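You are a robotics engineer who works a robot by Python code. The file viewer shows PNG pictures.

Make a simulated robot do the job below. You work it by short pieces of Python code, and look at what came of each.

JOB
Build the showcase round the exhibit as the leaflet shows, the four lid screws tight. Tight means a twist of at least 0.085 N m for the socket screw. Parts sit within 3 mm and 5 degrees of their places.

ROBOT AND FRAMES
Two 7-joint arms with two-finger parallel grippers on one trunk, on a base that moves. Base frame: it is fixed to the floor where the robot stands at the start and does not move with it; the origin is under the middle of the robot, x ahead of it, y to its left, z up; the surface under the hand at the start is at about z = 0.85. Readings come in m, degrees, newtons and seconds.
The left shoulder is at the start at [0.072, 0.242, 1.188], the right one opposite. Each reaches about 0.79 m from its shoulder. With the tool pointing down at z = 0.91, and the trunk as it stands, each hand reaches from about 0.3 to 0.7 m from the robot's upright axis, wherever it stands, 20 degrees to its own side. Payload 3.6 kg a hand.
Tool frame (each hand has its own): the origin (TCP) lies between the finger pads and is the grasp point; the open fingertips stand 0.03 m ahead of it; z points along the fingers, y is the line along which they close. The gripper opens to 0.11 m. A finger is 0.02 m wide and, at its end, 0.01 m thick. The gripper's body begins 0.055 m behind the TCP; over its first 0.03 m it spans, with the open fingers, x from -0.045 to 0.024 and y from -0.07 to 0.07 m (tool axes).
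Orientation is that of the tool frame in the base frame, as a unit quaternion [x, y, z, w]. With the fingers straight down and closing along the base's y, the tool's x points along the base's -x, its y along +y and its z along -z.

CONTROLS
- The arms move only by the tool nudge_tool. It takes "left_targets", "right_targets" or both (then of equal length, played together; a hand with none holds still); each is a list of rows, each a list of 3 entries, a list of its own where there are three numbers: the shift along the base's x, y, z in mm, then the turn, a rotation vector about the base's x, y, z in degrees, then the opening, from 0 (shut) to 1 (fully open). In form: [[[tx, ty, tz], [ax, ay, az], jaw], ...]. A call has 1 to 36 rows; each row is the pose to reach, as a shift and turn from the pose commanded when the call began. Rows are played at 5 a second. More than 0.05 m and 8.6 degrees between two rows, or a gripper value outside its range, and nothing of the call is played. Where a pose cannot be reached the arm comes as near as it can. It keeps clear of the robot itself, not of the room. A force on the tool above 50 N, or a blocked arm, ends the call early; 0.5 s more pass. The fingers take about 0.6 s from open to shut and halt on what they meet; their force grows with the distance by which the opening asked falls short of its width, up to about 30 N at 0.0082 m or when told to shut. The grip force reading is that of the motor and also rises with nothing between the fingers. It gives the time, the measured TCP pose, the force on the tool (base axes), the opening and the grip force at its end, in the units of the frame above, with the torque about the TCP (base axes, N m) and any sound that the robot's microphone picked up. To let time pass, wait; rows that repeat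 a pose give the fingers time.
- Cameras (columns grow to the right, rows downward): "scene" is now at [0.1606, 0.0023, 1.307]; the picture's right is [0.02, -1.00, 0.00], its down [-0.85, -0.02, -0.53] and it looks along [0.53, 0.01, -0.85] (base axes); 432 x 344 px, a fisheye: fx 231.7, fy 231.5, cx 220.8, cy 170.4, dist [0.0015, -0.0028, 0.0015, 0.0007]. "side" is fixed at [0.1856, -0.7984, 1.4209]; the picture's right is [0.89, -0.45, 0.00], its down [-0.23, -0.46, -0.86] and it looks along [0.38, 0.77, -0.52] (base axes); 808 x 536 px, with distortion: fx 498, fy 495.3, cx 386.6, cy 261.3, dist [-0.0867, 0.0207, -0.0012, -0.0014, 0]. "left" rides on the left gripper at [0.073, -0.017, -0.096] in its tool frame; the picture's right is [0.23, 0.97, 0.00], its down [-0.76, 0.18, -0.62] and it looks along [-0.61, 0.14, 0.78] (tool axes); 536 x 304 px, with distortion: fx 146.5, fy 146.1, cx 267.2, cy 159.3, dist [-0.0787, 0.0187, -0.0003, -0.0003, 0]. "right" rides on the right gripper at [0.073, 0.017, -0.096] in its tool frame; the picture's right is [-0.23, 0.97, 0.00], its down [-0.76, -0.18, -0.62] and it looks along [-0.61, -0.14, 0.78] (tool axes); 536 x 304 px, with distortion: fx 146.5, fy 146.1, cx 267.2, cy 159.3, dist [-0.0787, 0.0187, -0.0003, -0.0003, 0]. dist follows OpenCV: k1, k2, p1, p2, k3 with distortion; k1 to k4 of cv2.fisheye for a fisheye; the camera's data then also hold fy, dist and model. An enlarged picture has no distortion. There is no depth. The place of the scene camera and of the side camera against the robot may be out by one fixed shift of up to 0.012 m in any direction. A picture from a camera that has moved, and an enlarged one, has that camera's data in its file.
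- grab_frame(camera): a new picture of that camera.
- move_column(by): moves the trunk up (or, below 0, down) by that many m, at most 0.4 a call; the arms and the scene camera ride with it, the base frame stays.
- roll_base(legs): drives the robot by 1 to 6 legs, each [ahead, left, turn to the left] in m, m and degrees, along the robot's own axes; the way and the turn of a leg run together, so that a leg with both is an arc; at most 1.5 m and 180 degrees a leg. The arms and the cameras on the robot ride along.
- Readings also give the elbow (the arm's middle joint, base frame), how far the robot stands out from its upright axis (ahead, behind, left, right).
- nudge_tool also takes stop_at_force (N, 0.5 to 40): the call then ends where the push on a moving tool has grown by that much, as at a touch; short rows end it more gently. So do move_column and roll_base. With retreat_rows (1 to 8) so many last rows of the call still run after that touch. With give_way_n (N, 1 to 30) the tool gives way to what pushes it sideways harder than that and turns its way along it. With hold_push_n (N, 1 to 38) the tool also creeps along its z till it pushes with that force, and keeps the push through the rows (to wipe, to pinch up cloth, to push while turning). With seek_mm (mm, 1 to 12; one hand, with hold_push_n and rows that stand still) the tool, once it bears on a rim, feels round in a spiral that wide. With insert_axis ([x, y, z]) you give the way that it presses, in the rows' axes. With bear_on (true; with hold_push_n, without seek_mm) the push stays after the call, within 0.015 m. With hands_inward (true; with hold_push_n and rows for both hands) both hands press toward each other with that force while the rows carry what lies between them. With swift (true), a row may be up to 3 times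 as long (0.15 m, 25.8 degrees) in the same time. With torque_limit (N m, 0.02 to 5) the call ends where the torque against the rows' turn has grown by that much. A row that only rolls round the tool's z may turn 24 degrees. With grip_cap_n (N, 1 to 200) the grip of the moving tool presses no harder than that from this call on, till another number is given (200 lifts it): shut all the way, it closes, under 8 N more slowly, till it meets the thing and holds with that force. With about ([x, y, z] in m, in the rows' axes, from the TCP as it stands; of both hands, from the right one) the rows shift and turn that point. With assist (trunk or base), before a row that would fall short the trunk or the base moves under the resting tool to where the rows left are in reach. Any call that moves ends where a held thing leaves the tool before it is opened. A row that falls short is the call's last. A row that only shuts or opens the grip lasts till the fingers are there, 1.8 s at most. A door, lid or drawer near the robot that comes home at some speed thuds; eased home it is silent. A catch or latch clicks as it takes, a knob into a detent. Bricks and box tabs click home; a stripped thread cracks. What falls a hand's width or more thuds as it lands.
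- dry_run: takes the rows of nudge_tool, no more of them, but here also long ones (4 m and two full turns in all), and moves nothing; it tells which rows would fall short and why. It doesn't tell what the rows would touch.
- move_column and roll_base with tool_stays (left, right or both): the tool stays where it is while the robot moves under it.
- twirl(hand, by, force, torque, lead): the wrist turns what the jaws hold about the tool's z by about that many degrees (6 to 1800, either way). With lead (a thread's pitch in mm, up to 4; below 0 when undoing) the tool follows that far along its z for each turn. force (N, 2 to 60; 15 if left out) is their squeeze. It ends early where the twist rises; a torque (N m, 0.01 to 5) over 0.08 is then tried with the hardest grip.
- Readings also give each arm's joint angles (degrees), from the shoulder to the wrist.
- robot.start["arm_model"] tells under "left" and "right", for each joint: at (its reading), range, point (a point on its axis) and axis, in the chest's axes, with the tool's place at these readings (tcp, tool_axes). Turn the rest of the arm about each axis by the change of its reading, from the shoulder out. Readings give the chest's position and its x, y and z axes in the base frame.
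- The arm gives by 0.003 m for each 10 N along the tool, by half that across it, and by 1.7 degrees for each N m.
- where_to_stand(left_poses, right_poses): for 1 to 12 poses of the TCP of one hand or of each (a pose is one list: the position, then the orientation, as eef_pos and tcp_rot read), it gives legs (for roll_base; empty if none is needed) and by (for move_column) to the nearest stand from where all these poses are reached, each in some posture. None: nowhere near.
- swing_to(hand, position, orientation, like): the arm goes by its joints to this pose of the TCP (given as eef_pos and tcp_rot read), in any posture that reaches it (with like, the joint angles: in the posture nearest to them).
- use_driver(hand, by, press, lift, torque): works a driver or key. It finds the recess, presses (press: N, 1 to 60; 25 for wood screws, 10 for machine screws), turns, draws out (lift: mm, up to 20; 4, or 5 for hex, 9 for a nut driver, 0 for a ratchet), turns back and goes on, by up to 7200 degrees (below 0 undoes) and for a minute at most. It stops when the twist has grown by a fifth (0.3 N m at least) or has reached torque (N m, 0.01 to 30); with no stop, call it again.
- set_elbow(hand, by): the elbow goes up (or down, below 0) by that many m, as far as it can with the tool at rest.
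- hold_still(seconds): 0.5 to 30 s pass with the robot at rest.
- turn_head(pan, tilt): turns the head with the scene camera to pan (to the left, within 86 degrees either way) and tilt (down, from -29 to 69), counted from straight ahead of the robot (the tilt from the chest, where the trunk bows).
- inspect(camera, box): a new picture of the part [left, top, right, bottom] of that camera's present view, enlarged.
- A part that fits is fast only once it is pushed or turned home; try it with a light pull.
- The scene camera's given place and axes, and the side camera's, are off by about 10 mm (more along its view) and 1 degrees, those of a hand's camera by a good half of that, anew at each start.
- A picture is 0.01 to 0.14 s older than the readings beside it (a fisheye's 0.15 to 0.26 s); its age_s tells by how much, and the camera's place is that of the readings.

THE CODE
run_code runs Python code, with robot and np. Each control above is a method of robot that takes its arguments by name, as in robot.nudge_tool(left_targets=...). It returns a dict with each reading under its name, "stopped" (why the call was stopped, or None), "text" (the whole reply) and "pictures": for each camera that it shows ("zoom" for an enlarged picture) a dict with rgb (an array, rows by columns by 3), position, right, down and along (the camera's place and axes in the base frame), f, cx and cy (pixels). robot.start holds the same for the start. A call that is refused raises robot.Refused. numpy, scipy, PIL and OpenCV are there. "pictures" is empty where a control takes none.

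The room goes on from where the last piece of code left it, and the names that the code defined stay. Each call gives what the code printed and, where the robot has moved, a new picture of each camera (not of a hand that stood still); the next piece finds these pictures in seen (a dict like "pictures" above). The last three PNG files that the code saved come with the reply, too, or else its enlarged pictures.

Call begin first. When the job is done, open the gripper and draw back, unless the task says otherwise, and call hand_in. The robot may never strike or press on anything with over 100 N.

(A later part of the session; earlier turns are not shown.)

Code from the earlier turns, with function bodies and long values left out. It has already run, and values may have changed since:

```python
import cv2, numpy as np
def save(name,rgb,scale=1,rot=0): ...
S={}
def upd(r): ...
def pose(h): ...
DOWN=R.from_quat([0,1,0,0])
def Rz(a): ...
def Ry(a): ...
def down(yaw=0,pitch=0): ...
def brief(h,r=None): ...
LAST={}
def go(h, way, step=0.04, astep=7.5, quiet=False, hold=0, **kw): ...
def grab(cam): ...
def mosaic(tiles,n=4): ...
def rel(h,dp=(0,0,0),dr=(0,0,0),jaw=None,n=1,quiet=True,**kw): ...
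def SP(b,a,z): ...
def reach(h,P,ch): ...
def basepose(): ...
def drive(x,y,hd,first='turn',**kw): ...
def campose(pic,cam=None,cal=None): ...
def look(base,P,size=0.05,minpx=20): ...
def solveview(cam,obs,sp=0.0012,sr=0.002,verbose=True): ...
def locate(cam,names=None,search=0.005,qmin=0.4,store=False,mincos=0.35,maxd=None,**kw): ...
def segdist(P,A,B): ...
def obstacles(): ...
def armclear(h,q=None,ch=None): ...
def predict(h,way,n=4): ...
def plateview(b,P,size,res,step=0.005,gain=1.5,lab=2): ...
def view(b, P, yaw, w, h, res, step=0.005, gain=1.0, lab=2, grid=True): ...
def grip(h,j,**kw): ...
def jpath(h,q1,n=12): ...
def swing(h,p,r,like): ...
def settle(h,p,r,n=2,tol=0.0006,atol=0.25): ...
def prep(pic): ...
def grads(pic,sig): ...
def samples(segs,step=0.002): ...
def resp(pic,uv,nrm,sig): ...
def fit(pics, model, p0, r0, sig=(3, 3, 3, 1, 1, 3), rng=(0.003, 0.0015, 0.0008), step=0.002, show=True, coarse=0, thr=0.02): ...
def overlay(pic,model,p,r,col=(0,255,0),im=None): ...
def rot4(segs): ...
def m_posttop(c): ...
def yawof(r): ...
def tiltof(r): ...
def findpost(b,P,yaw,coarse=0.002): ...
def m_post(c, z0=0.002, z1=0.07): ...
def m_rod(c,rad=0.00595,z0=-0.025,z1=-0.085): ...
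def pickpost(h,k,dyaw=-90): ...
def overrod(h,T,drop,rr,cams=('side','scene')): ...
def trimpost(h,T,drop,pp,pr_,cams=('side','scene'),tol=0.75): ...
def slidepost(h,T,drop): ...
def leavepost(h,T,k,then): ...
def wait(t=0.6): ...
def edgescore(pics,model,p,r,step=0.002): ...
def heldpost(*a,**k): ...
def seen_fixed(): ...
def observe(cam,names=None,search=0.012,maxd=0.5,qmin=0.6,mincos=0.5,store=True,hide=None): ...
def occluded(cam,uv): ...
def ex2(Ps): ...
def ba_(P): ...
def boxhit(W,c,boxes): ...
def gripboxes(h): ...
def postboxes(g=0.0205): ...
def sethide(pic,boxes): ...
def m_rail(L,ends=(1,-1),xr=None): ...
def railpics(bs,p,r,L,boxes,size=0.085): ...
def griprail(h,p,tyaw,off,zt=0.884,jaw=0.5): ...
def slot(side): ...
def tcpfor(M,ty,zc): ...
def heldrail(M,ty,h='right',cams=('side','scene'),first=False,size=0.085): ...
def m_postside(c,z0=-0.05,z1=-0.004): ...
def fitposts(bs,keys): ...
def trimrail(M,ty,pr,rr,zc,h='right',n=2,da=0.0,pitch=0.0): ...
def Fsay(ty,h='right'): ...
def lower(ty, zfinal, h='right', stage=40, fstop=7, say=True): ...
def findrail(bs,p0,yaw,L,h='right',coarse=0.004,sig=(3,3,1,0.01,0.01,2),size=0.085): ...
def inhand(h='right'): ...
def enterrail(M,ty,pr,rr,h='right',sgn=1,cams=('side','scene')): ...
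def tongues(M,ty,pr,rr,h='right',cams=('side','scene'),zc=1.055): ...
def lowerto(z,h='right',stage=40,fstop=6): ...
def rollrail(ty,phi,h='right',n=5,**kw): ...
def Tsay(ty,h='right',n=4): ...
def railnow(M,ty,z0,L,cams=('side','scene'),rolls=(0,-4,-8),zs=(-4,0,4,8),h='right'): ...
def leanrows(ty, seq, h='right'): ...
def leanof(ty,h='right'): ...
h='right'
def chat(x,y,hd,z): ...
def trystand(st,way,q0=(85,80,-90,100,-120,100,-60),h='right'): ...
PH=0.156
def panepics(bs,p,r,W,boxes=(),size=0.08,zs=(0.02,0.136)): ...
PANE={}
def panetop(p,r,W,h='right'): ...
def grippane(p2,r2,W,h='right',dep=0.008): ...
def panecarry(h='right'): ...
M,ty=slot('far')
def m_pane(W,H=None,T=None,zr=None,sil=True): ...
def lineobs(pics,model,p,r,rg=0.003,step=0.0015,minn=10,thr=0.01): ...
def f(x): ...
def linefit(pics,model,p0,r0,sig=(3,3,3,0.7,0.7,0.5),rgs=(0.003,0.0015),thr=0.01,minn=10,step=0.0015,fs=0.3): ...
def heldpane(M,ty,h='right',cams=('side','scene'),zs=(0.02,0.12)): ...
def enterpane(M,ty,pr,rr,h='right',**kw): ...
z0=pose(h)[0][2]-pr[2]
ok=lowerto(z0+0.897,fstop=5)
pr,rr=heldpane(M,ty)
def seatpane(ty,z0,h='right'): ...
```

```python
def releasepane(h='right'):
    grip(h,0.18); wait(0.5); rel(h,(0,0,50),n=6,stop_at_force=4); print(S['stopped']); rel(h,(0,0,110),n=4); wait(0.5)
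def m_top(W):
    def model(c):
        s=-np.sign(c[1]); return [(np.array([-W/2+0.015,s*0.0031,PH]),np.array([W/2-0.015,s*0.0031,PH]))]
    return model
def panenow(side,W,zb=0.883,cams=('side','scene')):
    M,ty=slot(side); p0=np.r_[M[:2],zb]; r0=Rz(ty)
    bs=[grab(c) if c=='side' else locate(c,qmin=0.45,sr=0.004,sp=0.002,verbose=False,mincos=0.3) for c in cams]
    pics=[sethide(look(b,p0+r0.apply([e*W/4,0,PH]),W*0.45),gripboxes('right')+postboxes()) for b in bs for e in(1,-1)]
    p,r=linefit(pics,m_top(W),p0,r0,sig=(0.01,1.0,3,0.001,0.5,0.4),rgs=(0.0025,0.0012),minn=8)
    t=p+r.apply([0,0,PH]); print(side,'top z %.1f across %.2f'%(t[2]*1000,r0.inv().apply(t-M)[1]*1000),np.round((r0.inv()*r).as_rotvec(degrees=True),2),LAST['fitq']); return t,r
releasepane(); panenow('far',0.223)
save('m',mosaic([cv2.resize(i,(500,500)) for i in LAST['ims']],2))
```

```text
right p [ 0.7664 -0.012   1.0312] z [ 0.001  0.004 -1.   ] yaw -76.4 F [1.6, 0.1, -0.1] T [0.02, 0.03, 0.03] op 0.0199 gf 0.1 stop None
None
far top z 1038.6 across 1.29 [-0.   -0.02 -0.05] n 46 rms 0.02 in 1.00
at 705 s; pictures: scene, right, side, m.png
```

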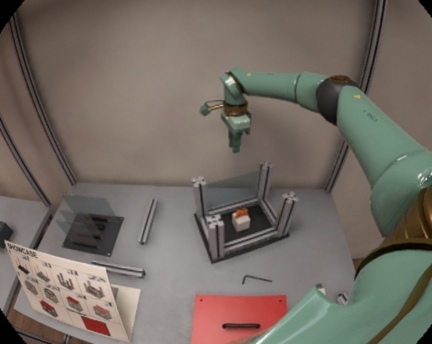

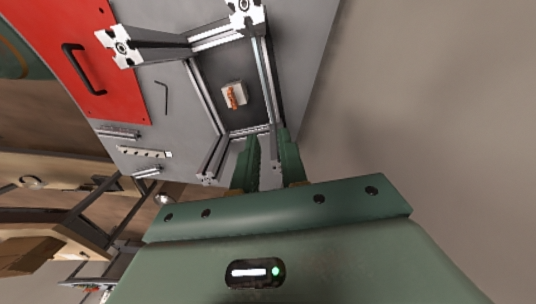

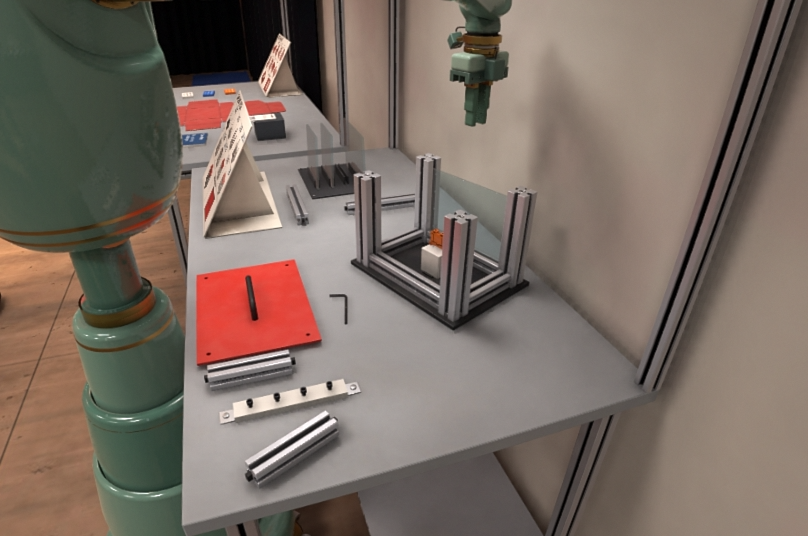

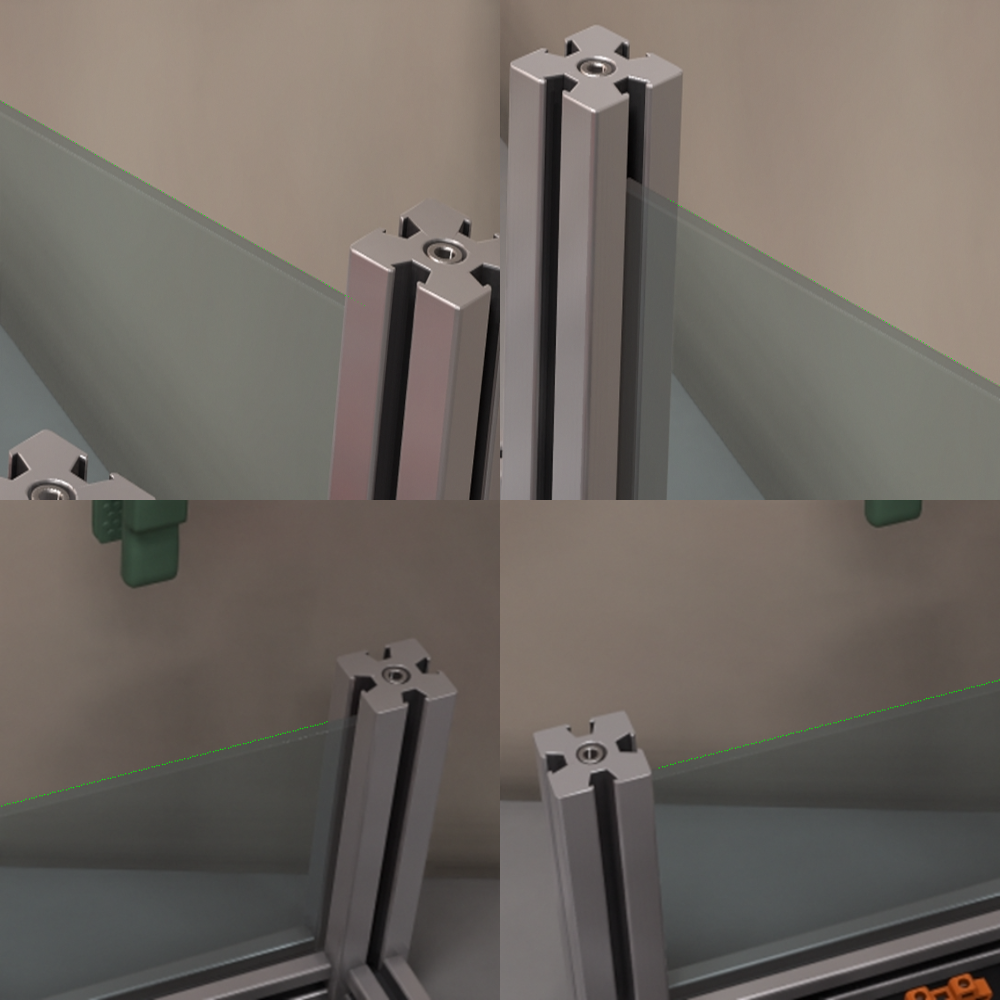

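```python
def torack(k,h='right'):
    pt,q=pose(h); go(h,[((pt[0],pt[1],1.24),None,0.22),((0.64,-0.02,1.24),down(-122))],step=0.035,quiet=True)
    drive(0.099,0.31,56)
    upd(robot.move_column(by=1.35-S['chest position'][2])); upd(robot.turn_head(pan=-28,tilt=42)); brief(h)
    p,r,W=PANE[k]; top=p+r.apply([0,0,PH]); rr=down(81.65-180)
    go(h,[(top+[0,0,0.12],rr),(top+[0,0,0.04],rr)],step=0.03); print(S['right_joint angles'],armclear(h)); wait(0.5)
    p2,r2=panetop(p,r,W)
    save('m',mosaic([cv2.resize(i,(500,500)) for i in LAST['ims']]+[cv2.resize(look(grab('side'),top+[0,0,0.01],0.08)['rgb'],(500,500))],3))
    return p2,r2,W
p2,r2,W=torack('B')
```

```text
base [0.0961, 0.3121, 56.1] None
right p [0.6561 0.4517 1.1397] z [-0.002 -0.004 -1.   ] yaw -97.7 F [-0.9, 0.4, 0.2] T [0.04, -0.01, -0.01] op 0.0239 gf 0.1 stop None
right p [0.6714 0.5821 1.0498] z [ 0.  0. -1.] yaw -98.4 F [0.5, -0.1, -0.3] T [0.0, 0.0, 0.02] op 0.0239 gf 0.0 stop None
[76.9, 41.5, -84.0, 68.2, -129.2, 98.1, -28.8] [('upper', 'leaf0', 0.157), ('fore', 'leaf7', 0.198), ('wrist', 'leaf7', 0.175)]
top edge in tool frame [ 1.   2.3 39.4] shift [-0.  -0.9 -0. ] [0.65, 0.71]
at 717 s; pictures: scene, right, left, side, m.png
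```

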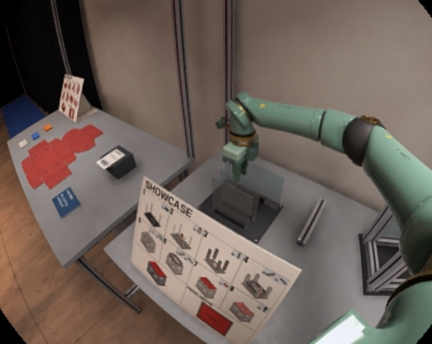

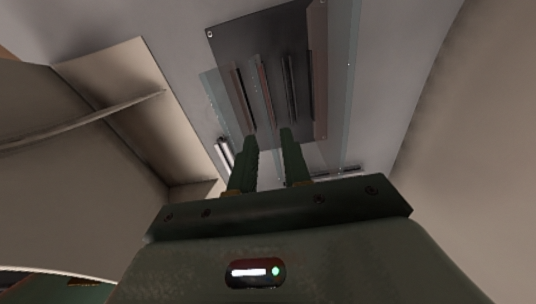

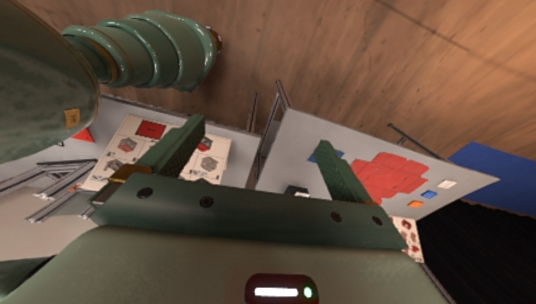

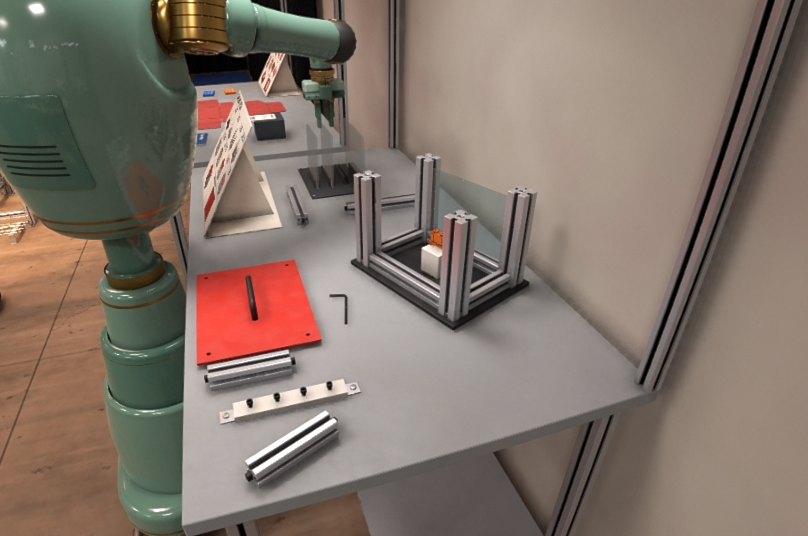

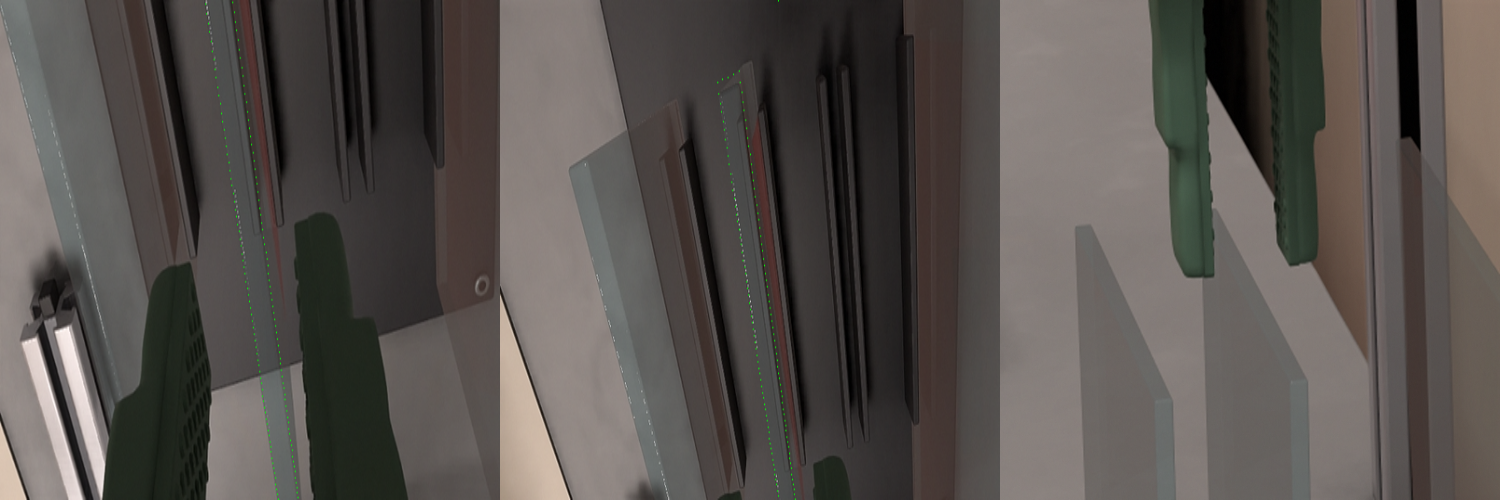

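```python
G,rr=grippane(p2,r2,W)
panecarry()
HOLD=dict(L=0.143,off=np.array([0,0,PH-0.008]))
drive(0.072,0.08,32)
upd(robot.turn_head(pan=-38,tilt=42))
M,_=slot('left'); ty=_-180; print(ty)
T,rr=tcpfor(M,ty,1.072); predict(h,[(T,rr),(T-[0,0,0.19],rr)])
go(h,[(T+[0,0,0.03],rr),(T,rr)],step=0.025); print(S['right_joint angles'])
pr,rr=heldpane(M,ty)
save('m',mosaic([cv2.resize(i,(380,380)) for i in LAST['ims']],4))
```

```text
right p [0.6742 0.5843 1.0024] z [-0.03   0.004 -1.   ] yaw -98.4 F [-0.2, -0.3, 0.7] T [-0.04, -0.01, 0.0] op 0.0239 gf 0.0 stop None
off [-1.3 -0.3 -0.5]
right p [0.6728 0.584  1.0024] z [-0.024  0.006 -1.   ] yaw -98.4 F [0.0, -1.1, 1.2] T [-0.05, 0.0, 0.02] op 0.0057 gf 29.7 stop None
F along/across/up [-0.57  0.1   1.15] T [ 0.05  0.04 -0.02]
None
F along/across/up [ 0.03  0.17 -1.28] T [0.02 0.01 0.01]
right p [0.6754 0.5837 1.0376] z [-0.02   0.001 -1.   ] yaw -98.6 F [-0.2, 0.6, -1.3] T [-0.01, 0.02, 0.01] op 0.0057 gf 29.8 stop None
right p [0.6733 0.5845 1.1651] z [-0.001  0.002 -1.   ] yaw -98.4 F [0.1, -1.1, -1.1] T [0.01, 0.0, -0.02] op 0.0057 gf 29.5 stop None
right p [0.6615 0.3303 1.2517] z [-0.004  0.002 -1.   ] yaw -98.4 F [0.5, -0.1, -2.0] T [0.01, 0.0, -0.01] op 0.0057 gf 30.3 stop None
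[93.9, 89.2, -94.6, 114.2, -124.6, 107.7, -35.0]
base [0.0734, 0.0796, 32.1] None
-166.31116005106892
[0.654 0.088 1.22 ] [  85.   48.  -89.   86. -126.  105.   23.] err 0.0000 ('wrist', 'NL', 0.209)
[0.654 0.088 1.03 ] [  64.   39.  -88.   68. -128.   81.   26.] err 0.0000 ('wrist', 'NL', 0.043)
right p [0.6533 0.0878 1.2193] z [ 0.002 -0.002 -1.   ] yaw -166.2 F [0.3, -0.7, -1.9] T [0.0, 0.01, -0.02] op 0.0057 gf 29.7 stop None
[84.8, 48.4, -88.2, 86.2, -127.2, 105.4, 22.7]
along 2.65 across 1.94 (ends 2.24 1.64) z 1072.1 | roll 0.45 pitch -0.25 yaw 0.24 | vs read [1.9 1.2 0.7] [ 0.32 -0.35  0.15] n 95 rms 0.13 in 0.94
at 739 s; pictures: scene, right, left, side, m.png
```

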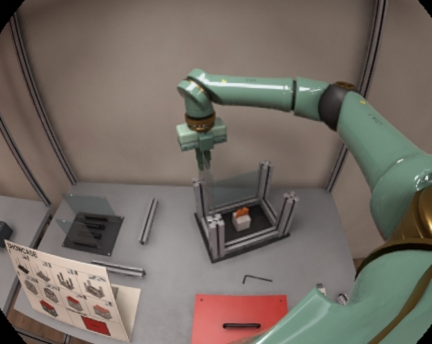

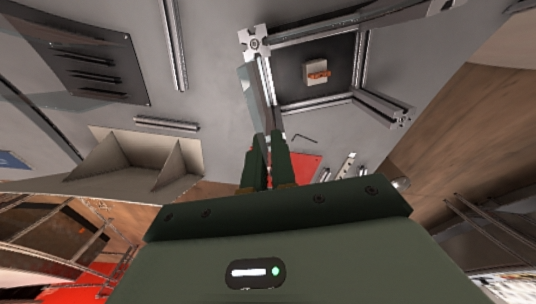

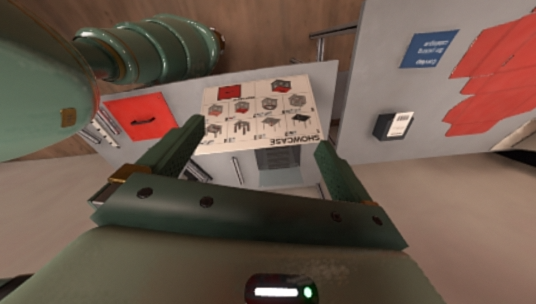

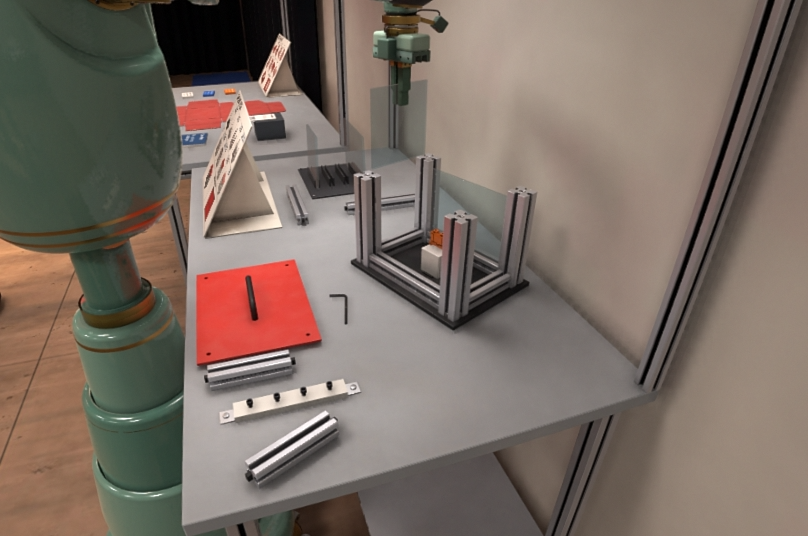

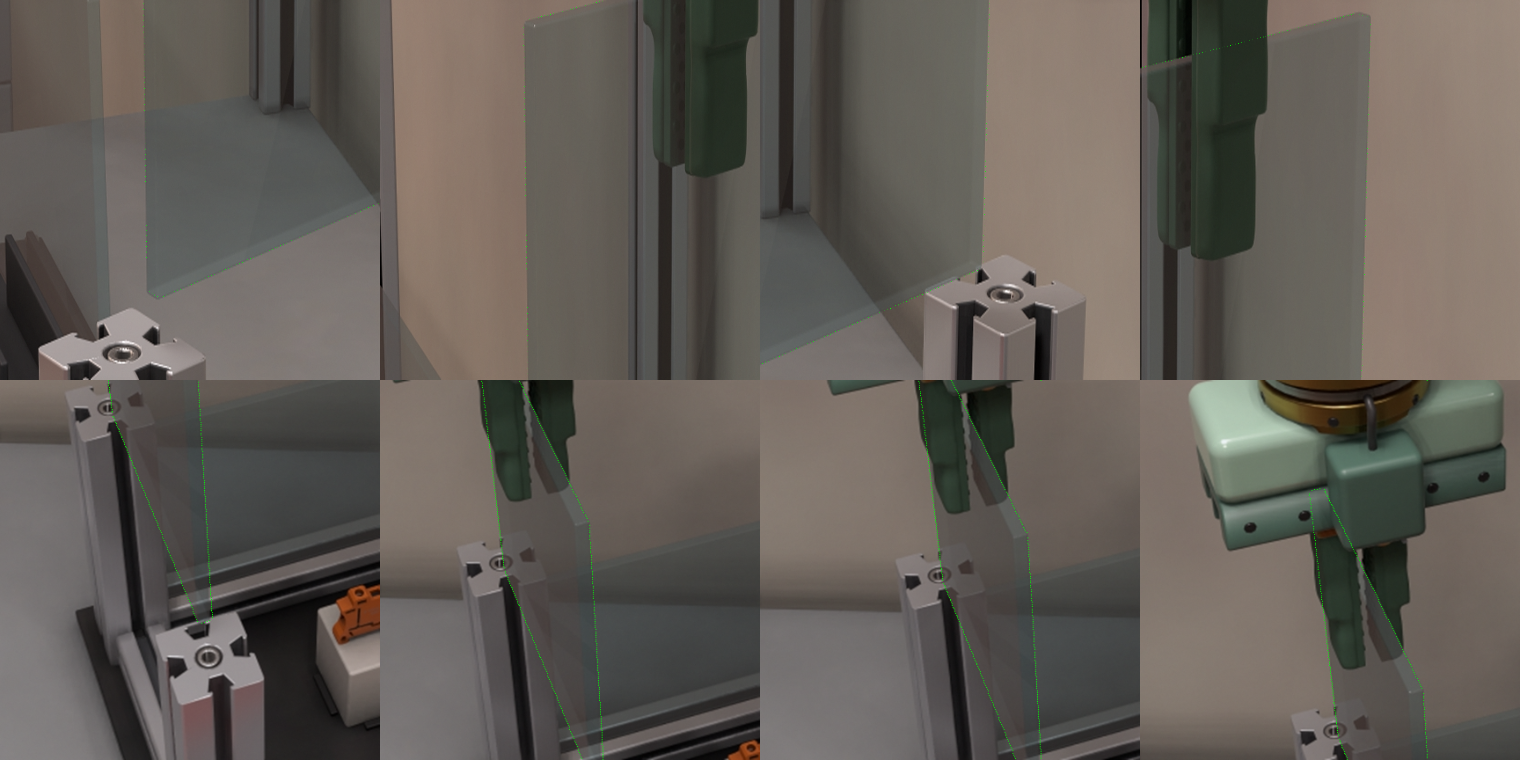

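```python
HOLD['off']=HOLD['off']+DOWN.apply([0.0015,0.0005,0])
ok,pr,rr=enterpane(M,ty,pr,rr); print(ok)
save('m',mosaic([cv2.resize(i,(500,500)) for i in [LAST['pics'][i]['rgb'] for i in(0,2,4,6)]],2))
if ok:
    z0=pose(h)[0][2]-pr[2]
    ok=lowerto(z0+0.897,fstop=5); print(ok)
    if ok: zb=seatpane(ty,z0)
```

```text
along -0.33 across -0.76 (ends -1.22 -0.29) z 1066.0 | roll -0.10 pitch -0.06 yaw -0.38 | vs read [0.1 0.4 1. ] [ 0.34 -0.23 -0.01] n 96 rms 0.14 in 0.92
along 0.63 across -0.00 (ends 0.31 -0.31) z 1065.3 | roll 0.02 pitch -0.17 yaw 0.25 | vs read [ 0.7 -0.3  0.5] [ 0.33 -0.44  0.16] n 94 rms 0.14 in 0.91
F along/across/up [-0.2  -0.32 -1.62] T [-0.02  0.01  0.01]
along 1.35 across 0.23 (ends 0.70 -0.24) z 1047.1 | roll 0.05 pitch -0.29 yaw 0.38 | vs read [ 2.2 -0.1  1.2] [ 0.36 -0.56  0.28] n 83 rms 0.17 in 0.93
None
True
z 1.1539 F before [-0.2  0.  -1.5] [76.9, 46.9, -87.6, 83.1, -127.9, 96.8, 25.3] 
z 1.1144 F before [ 0.4 -0.1 -1.5] [72.2, 45.1, -87.5, 79.6, -128.3, 91.7, 26.2] 
z 1.0746 F before [-0.2  0.  -1.6] [67.9, 42.8, -87.2, 75.0, -128.4, 86.8, 26.5] 
z 1.0445 F before [-0.2  0.2 -1.1] [64.7, 40.5, -87.0, 70.6, -128.3, 83.0, 26.3] 
True
F along/across/up [-0.01  0.07 -2.03] T [-0.   -0.01  0.01]
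F along/across/up [ 0.31  0.19 -1.38] T [-0.   -0.01  0.01]
bottom at 0.8824 True
at 765 s; pictures: scene, right, side, m.png
```

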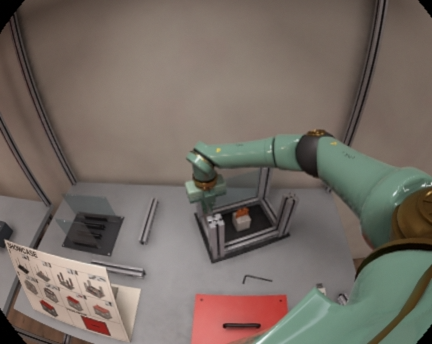

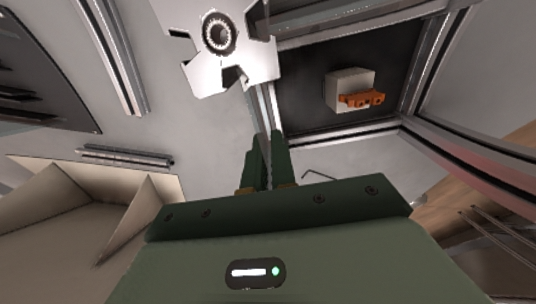

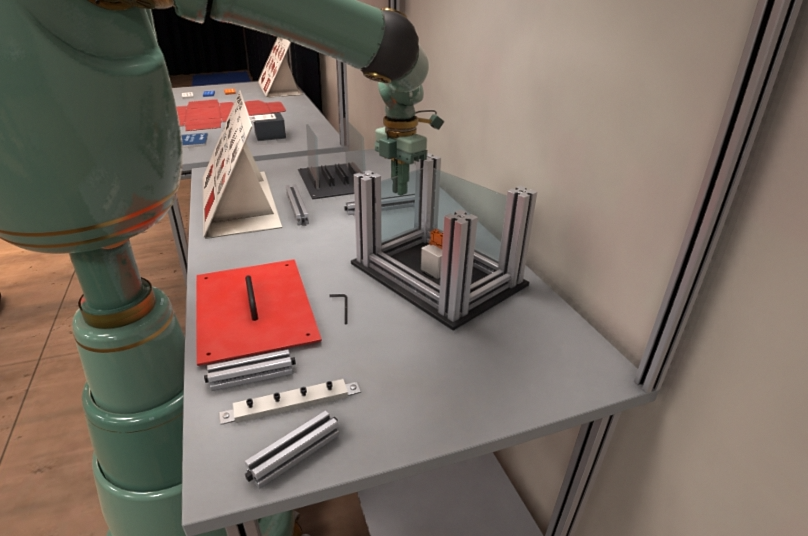

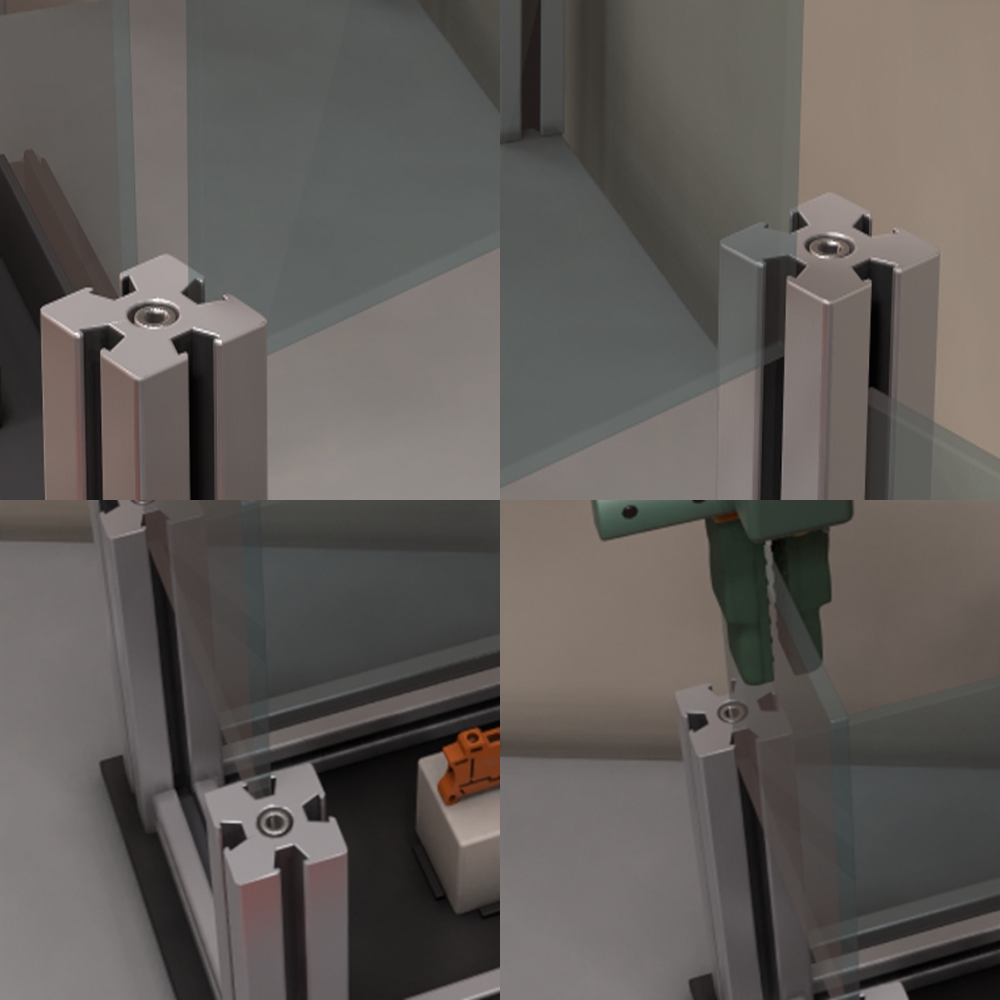

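```python
releasepane(); panenow('left',0.143)
save('m0',mosaic([cv2.resize(i,(400,400)) for i in LAST['ims']],4))
p2,r2,W=torack('A')
```

```text
right p [0.6559 0.0887 1.0288] z [ 0.003  0.01  -1.   ] yaw -166.3 F [-0.4, 0.6, -0.2] T [-0.02, 0.0, -0.01] op 0.02 gf 0.0 stop None
None
left top z 1038.9 across 0.58 [-0.    0.05  0.28] n 28 rms 0.03 in 0.96
base [0.101, 0.3122, 55.9] None
right p [0.6592 0.4484 1.1415] z [-0.001  0.002 -1.   ] yaw -98.0 F [-0.5, 0.2, 0.0] T [0.0, -0.02, 0.01] op 0.0247 gf 0.0 stop None
right p [0.6305 0.588  1.0528] z [-0.001  0.002 -1.   ] yaw -98.0 F [0.3, -0.2, 0.1] T [0.02, -0.02, 0.01] op 0.0247 gf 0.0 stop None
[75.5, 41.5, -81.9, 77.6, -132.9, 101.3, -22.0] [('upper', 'leaf0', 0.154), ('fore', 'leaf7', 0.164), ('wrist', 'leaf7', 0.135)]
top edge in tool frame [-0.7  1.2 41.3] shift [-0.  -2.6  0. ] [0.73, 0.63]
at 783 s; pictures: scene, right, left, side, m0.png, m.png
```

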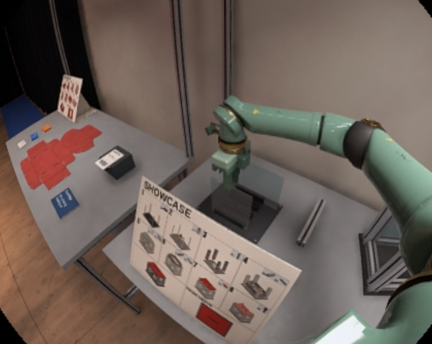

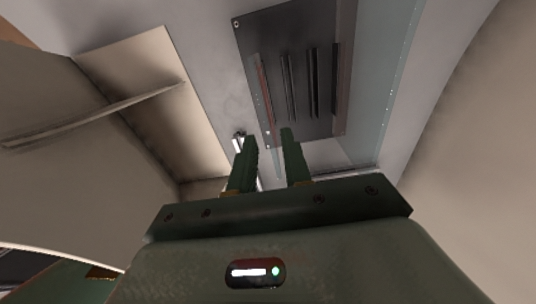

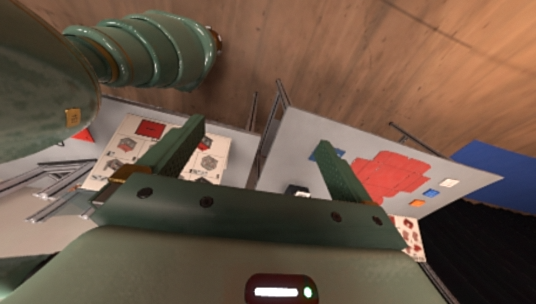

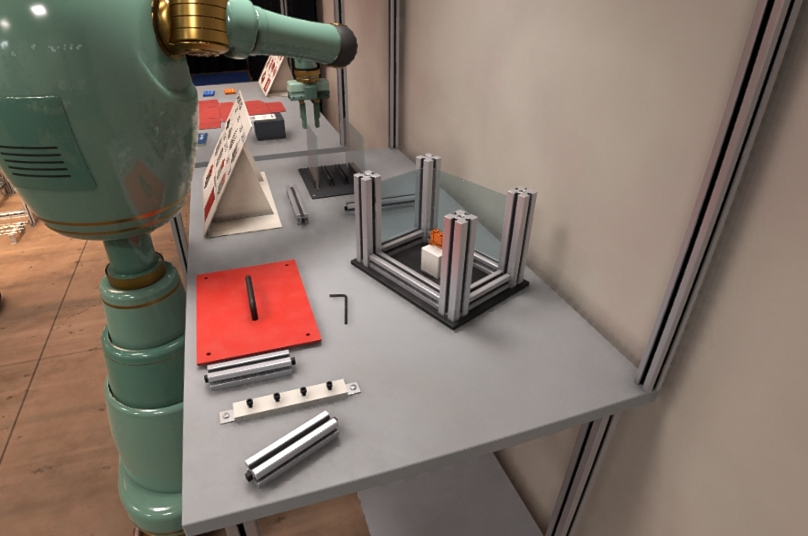

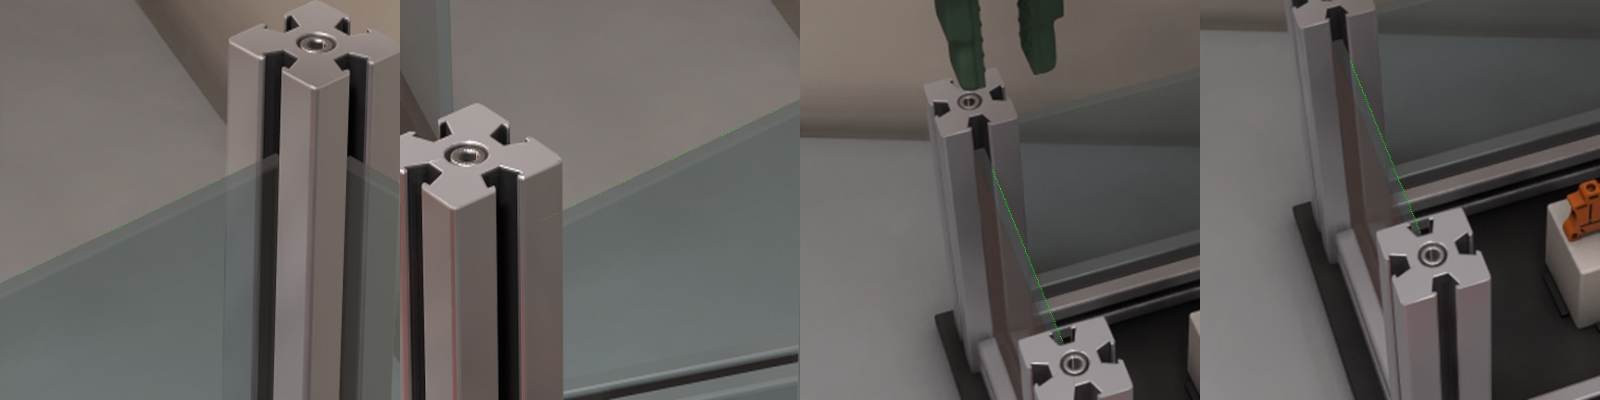

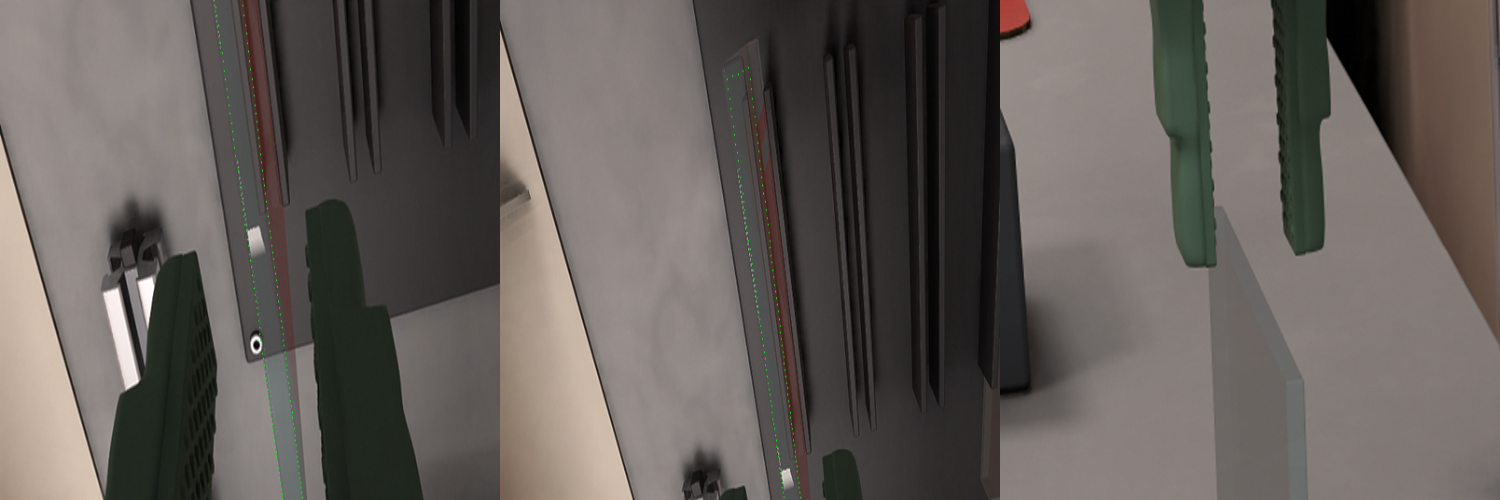

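```python
G,rr=grippane(p2,r2,W)
panecarry()
HOLD=dict(L=0.143,off=np.array([0,0,PH-0.008]))
drive(0.068,0.04,31)
upd(robot.turn_head(pan=-40,tilt=42))
M,ty=slot('right'); print(ty)
T,rr=tcpfor(M,ty,1.072); predict(h,[(T,rr),(T-[0,0,0.19],rr)])
go(h,[(T+[0,0,0.03],rr),(T,rr)],step=0.025); print(S['right_joint angles'])
pr,rr=heldpane(M,ty)
save('m',mosaic([cv2.resize(i,(380,380)) for i in LAST['ims']],4))
```

```text
right p [0.6319 0.5874 1.0018] z [-0.028  0.005 -1.   ] yaw -99.2 F [0.4, 0.0, -0.1] T [0.02, 0.01, 0.04] op 0.0247 gf 0.1 stop None
off [-0.5 -0.7 -1.5]
right p [0.6323 0.5872 1.0022] z [-0.038 -0.001 -0.999] yaw -98.9 F [-1.7, -0.5, 0.8] T [-0.01, 0.23, 0.15] op 0.0054 gf 30.1 stop None
F along/across/up [-0.22  2.21  0.17] T [0.29 0.06 0.16]
None
F along/across/up [ 0.09 -0.14 -1.92] T [-0.01  0.01  0.02]
right p [0.6333 0.5869 1.0389] z [-0.029 -0.003 -1.   ] yaw -99.2 F [1.4, 0.5, -2.1] T [-0.01, -0.01, 0.02] op 0.0054 gf 29.9 stop None
right p [0.632  0.5873 1.1668] z [ 0.002  0.004 -1.   ] yaw -98.2 F [-0.8, 2.0, -1.2] T [0.0, 0.01, -0.01] op 0.0054 gf 29.9 stop None
right p [0.6606 0.3283 1.2492] z [ 0.005  0.004 -1.   ] yaw -98.2 F [-0.1, -0.4, -1.9] T [-0.02, 0.02, -0.03] op 0.0054 gf 29.6 stop None
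[90.7, 89.3, -91.5, 115.3, -125.0, 107.2, -34.3]
base [0.0637, 0.0405, 30.7] None
-166.3068046081487
[ 0.714 -0.155  1.22 ] [  86.   68.  -90.   77. -123.  103.   -5.] err 0.0000 ('wrist', 'NR', 0.208)
[ 0.714 -0.155  1.03 ] [  62.   56.  -88.   58. -113.   74.   -1.] err 0.0000 ('wrist', 'NR', 0.043)
right p [ 0.7128 -0.1536  1.2203] z [ 0.004 -0.002 -1.   ] yaw -166.2 F [0.0, 0.8, -0.6] T [0.01, 0.01, 0.02] op 0.0054 gf 30.6 stop None
[84.0, 67.8, -87.5, 78.0, -124.3, 103.4, -5.0]
along -3.94 across -0.82 (ends -0.82 -0.82) z 1073.6 | roll 0.08 pitch 0.69 yaw -0.00 | vs read [-3.1 -1.  -0.4] [-0.06  0.48 -0.09] n 126 rms 0.06 in 0.94
at 805 s; pictures: scene, right, left, side, m.png
```

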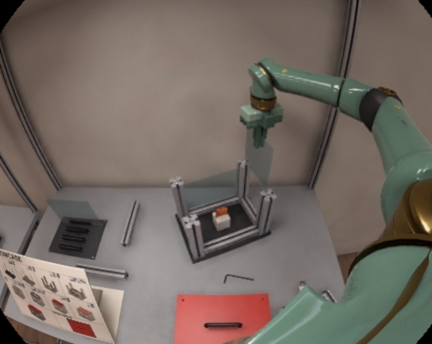

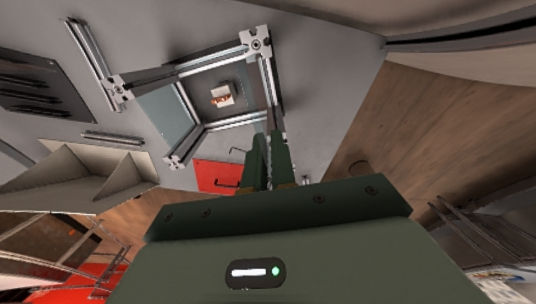

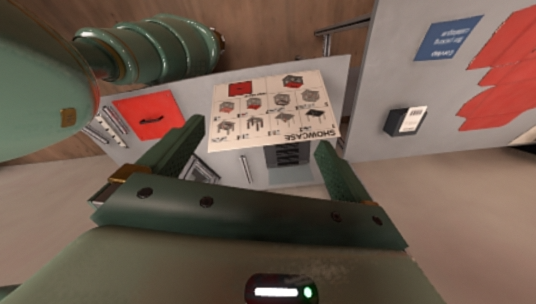

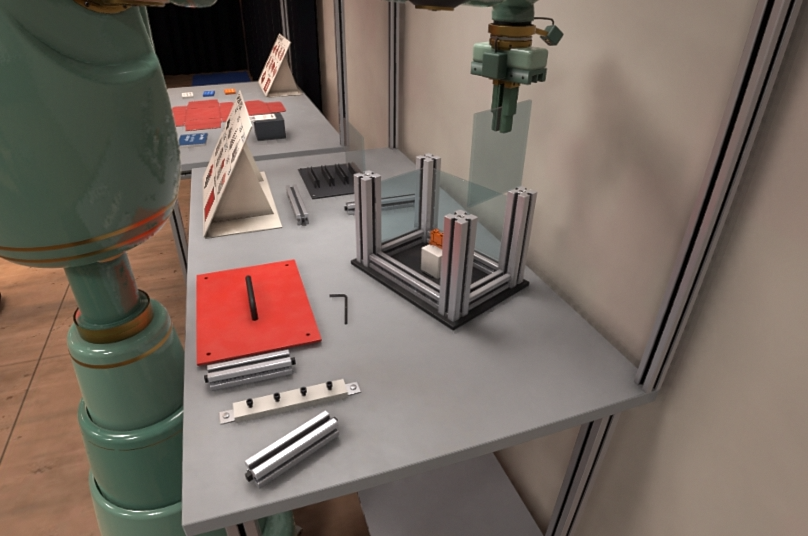

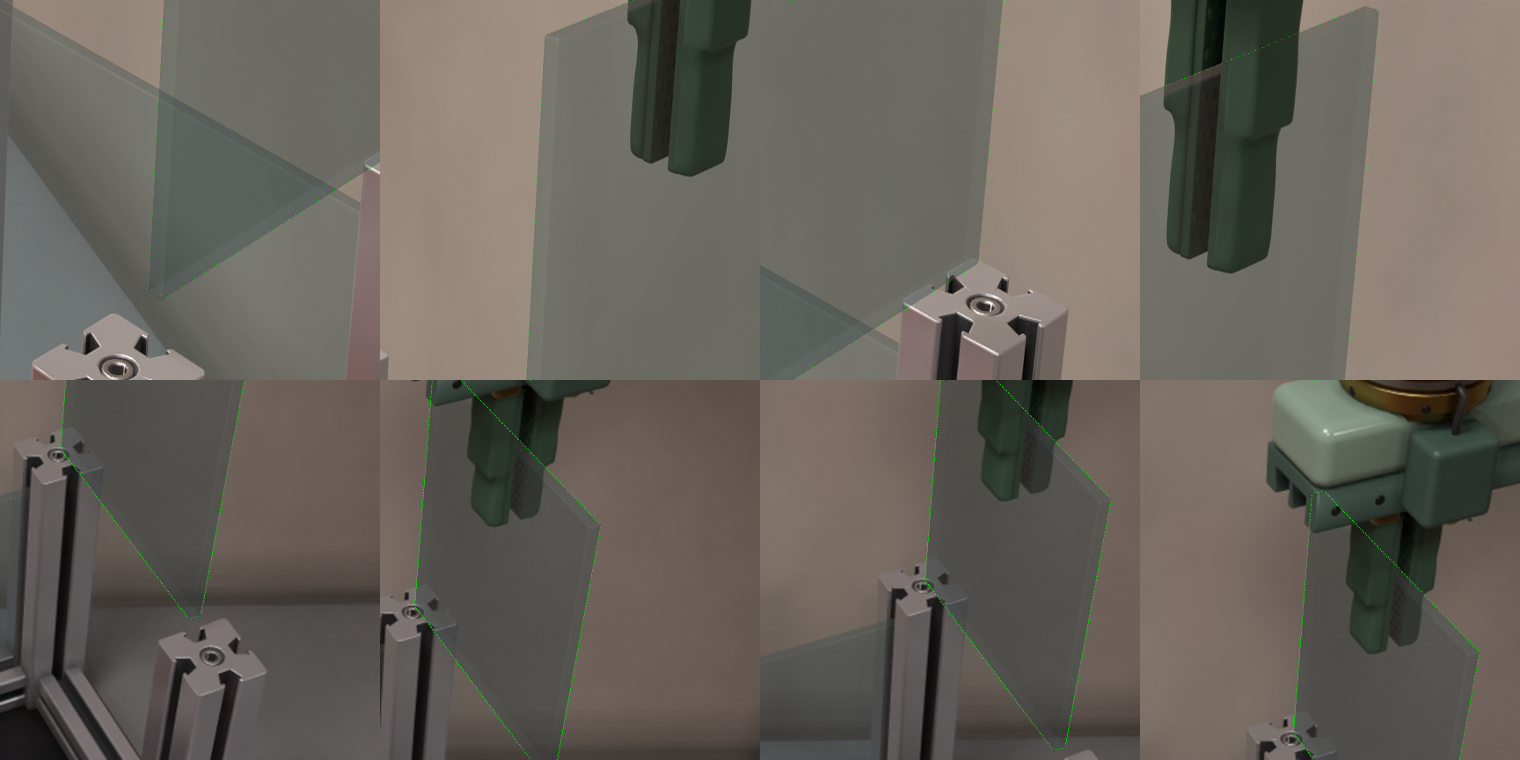

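```python
HOLD['off']=HOLD['off']+DOWN.apply([-0.0028,-0.0007,0]); HOLD['rot']=Ry(0.4)
ok,pr,rr=enterpane(M,ty,pr,rr); print(ok)
save('m',mosaic([cv2.resize(i,(500,500)) for i in [LAST['pics'][i]['rgb'] for i in(0,2,4,6)]],2))
if ok:
    z0=pose(h)[0][2]-pr[2]
    ok=lowerto(z0+0.897,fstop=5); print(ok)
    if ok: zb=seatpane(ty,z0)
```

```text
along 1.58 across -0.44 (ends -0.49 -0.39) z 1065.4 | roll -0.28 pitch -0.43 yaw -0.04 | vs read [-1.   1.7  0.9] [ 0.05 -0.06 -0.01] n 126 rms 0.06 in 0.94
along -0.03 across 0.10 (ends 0.01 0.19) z 1065.4 | roll -0.08 pitch 0.01 yaw -0.07 | vs read [-0.5  0.7  1.6] [-0.04 -0.05 -0.05] n 127 rms 0.08 in 0.94
F along/across/up [ 0.08  0.27 -1.6 ] T [-0.    0.02  0.03]
along 0.10 across 0.04 (ends -0.04 0.12) z 1048.7 | roll -0.10 pitch 0.03 yaw -0.06 | vs read [0.3 1.3 0.7] [ 0.04 -0.16 -0.15] n 113 rms 0.06 in 0.93
None
True
z 1.1560 F before [-0.1  0.1 -1.6] [75.1, 65.8, -86.7, 74.6, -120.9, 93.2, -1.8] 
z 1.1151 F before [-0.1  0.  -1.8] [70.0, 63.5, -86.2, 70.9, -119.1, 87.1, -0.7] 
z 1.0761 F before [-0.1  0.2 -1.7] [65.1, 60.5, -85.6, 66.2, -117.4, 81.4, -0.2] 
z 1.0434 F before [ 0.1  0.1 -1.5] [61.6, 57.5, -85.1, 61.2, -115.9, 77.2, -0.7] 
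True
F along/across/up [ 0.03  0.08 -1.77] T [0.03 0.04 0.01]
F along/across/up [-0.1  -0.07 -0.91] T [0.   0.01 0.04]
bottom at 0.8834 True
at 831 s; pictures: scene, right, side, m.png
```

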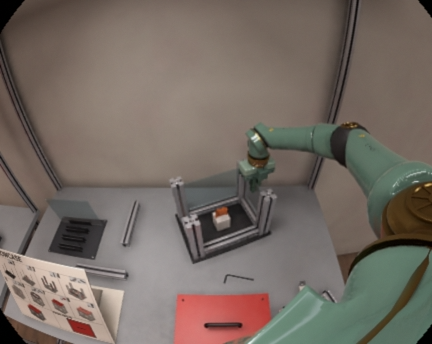

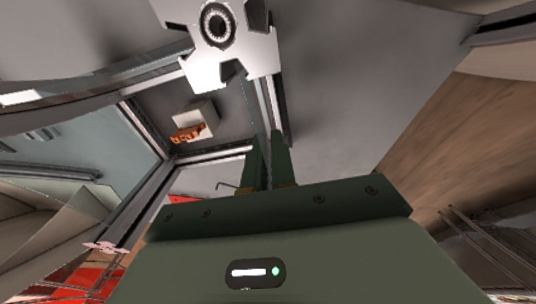

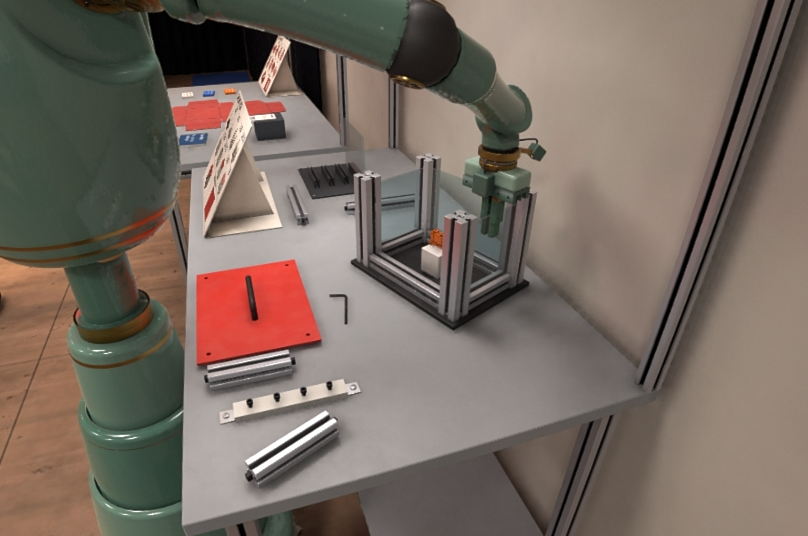

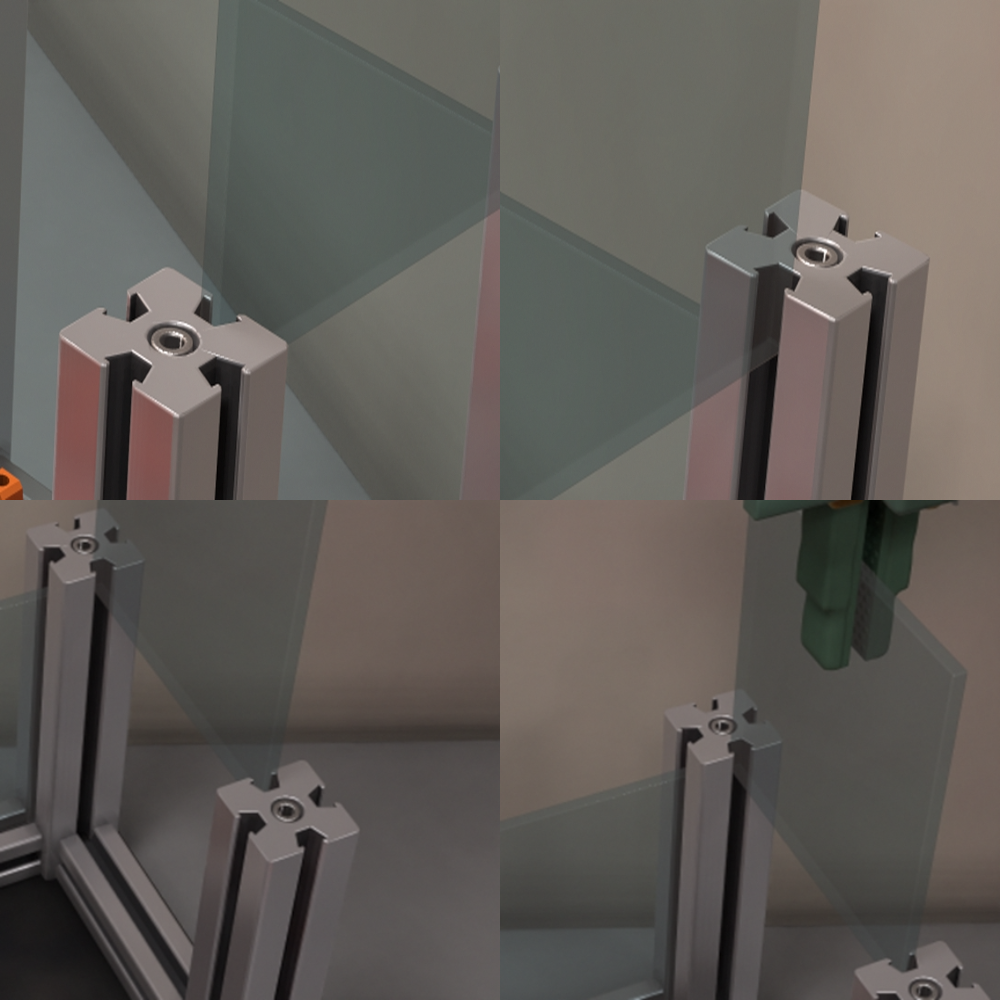

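```python
releasepane(); panenow('right',0.143)
save('m0',mosaic([cv2.resize(i,(400,400)) for i in LAST['ims']],4))
p2,r2,W=torack('D')
G=p2+r2.apply([0,0,PH-0.008]); predict(h,[(G,down(-98.35))])
```

```text
right p [ 0.7091 -0.156   1.0291] z [ 0.002 -0.002 -1.   ] yaw -166.3 F [-0.5, 0.6, 0.3] T [0.0, 0.0, -0.01] op 0.0195 gf 0.1 stop None
None
right top z 1039.0 across -0.02 [ 0.   -0.05  0.19] n 29 rms 0.01 in 1.00
base [0.101, 0.3081, 55.8] None
right p [0.6447 0.5038 1.1414] z [-0.003 -0.008 -1.   ] yaw -96.8 F [-0.5, 1.1, -0.9] T [-0.03, 0.02, 0.02] op 0.0242 gf 0.0 stop None
right p [0.7517 0.5695 1.0521] z [-0.002 -0.004 -1.   ] yaw -98.4 F [0.8, 0.0, 0.4] T [-0.01, -0.01, 0.01] op 0.0242 gf 0.0 stop None
[79.9, 37.2, -86.7, 45.3, -123.3, 96.4, -46.7] [('upper', 'leaf0', 0.156), ('fore', 'leaf0', 0.203), ('wrist', 'leaf7', 0.254)]
top edge in tool frame [-0.6  1.7 39.1] shift [-0.  -3.1 -0. ] [0.78, 0.87]
[0.754 0.569 1.005] [  75.   33.  -85.   36. -121.   90.  -49.] err 0.0000 ('upper', 'leaf0', 0.136)
at 849 s; pictures: scene, right, left, side, m0.png, m.png
```

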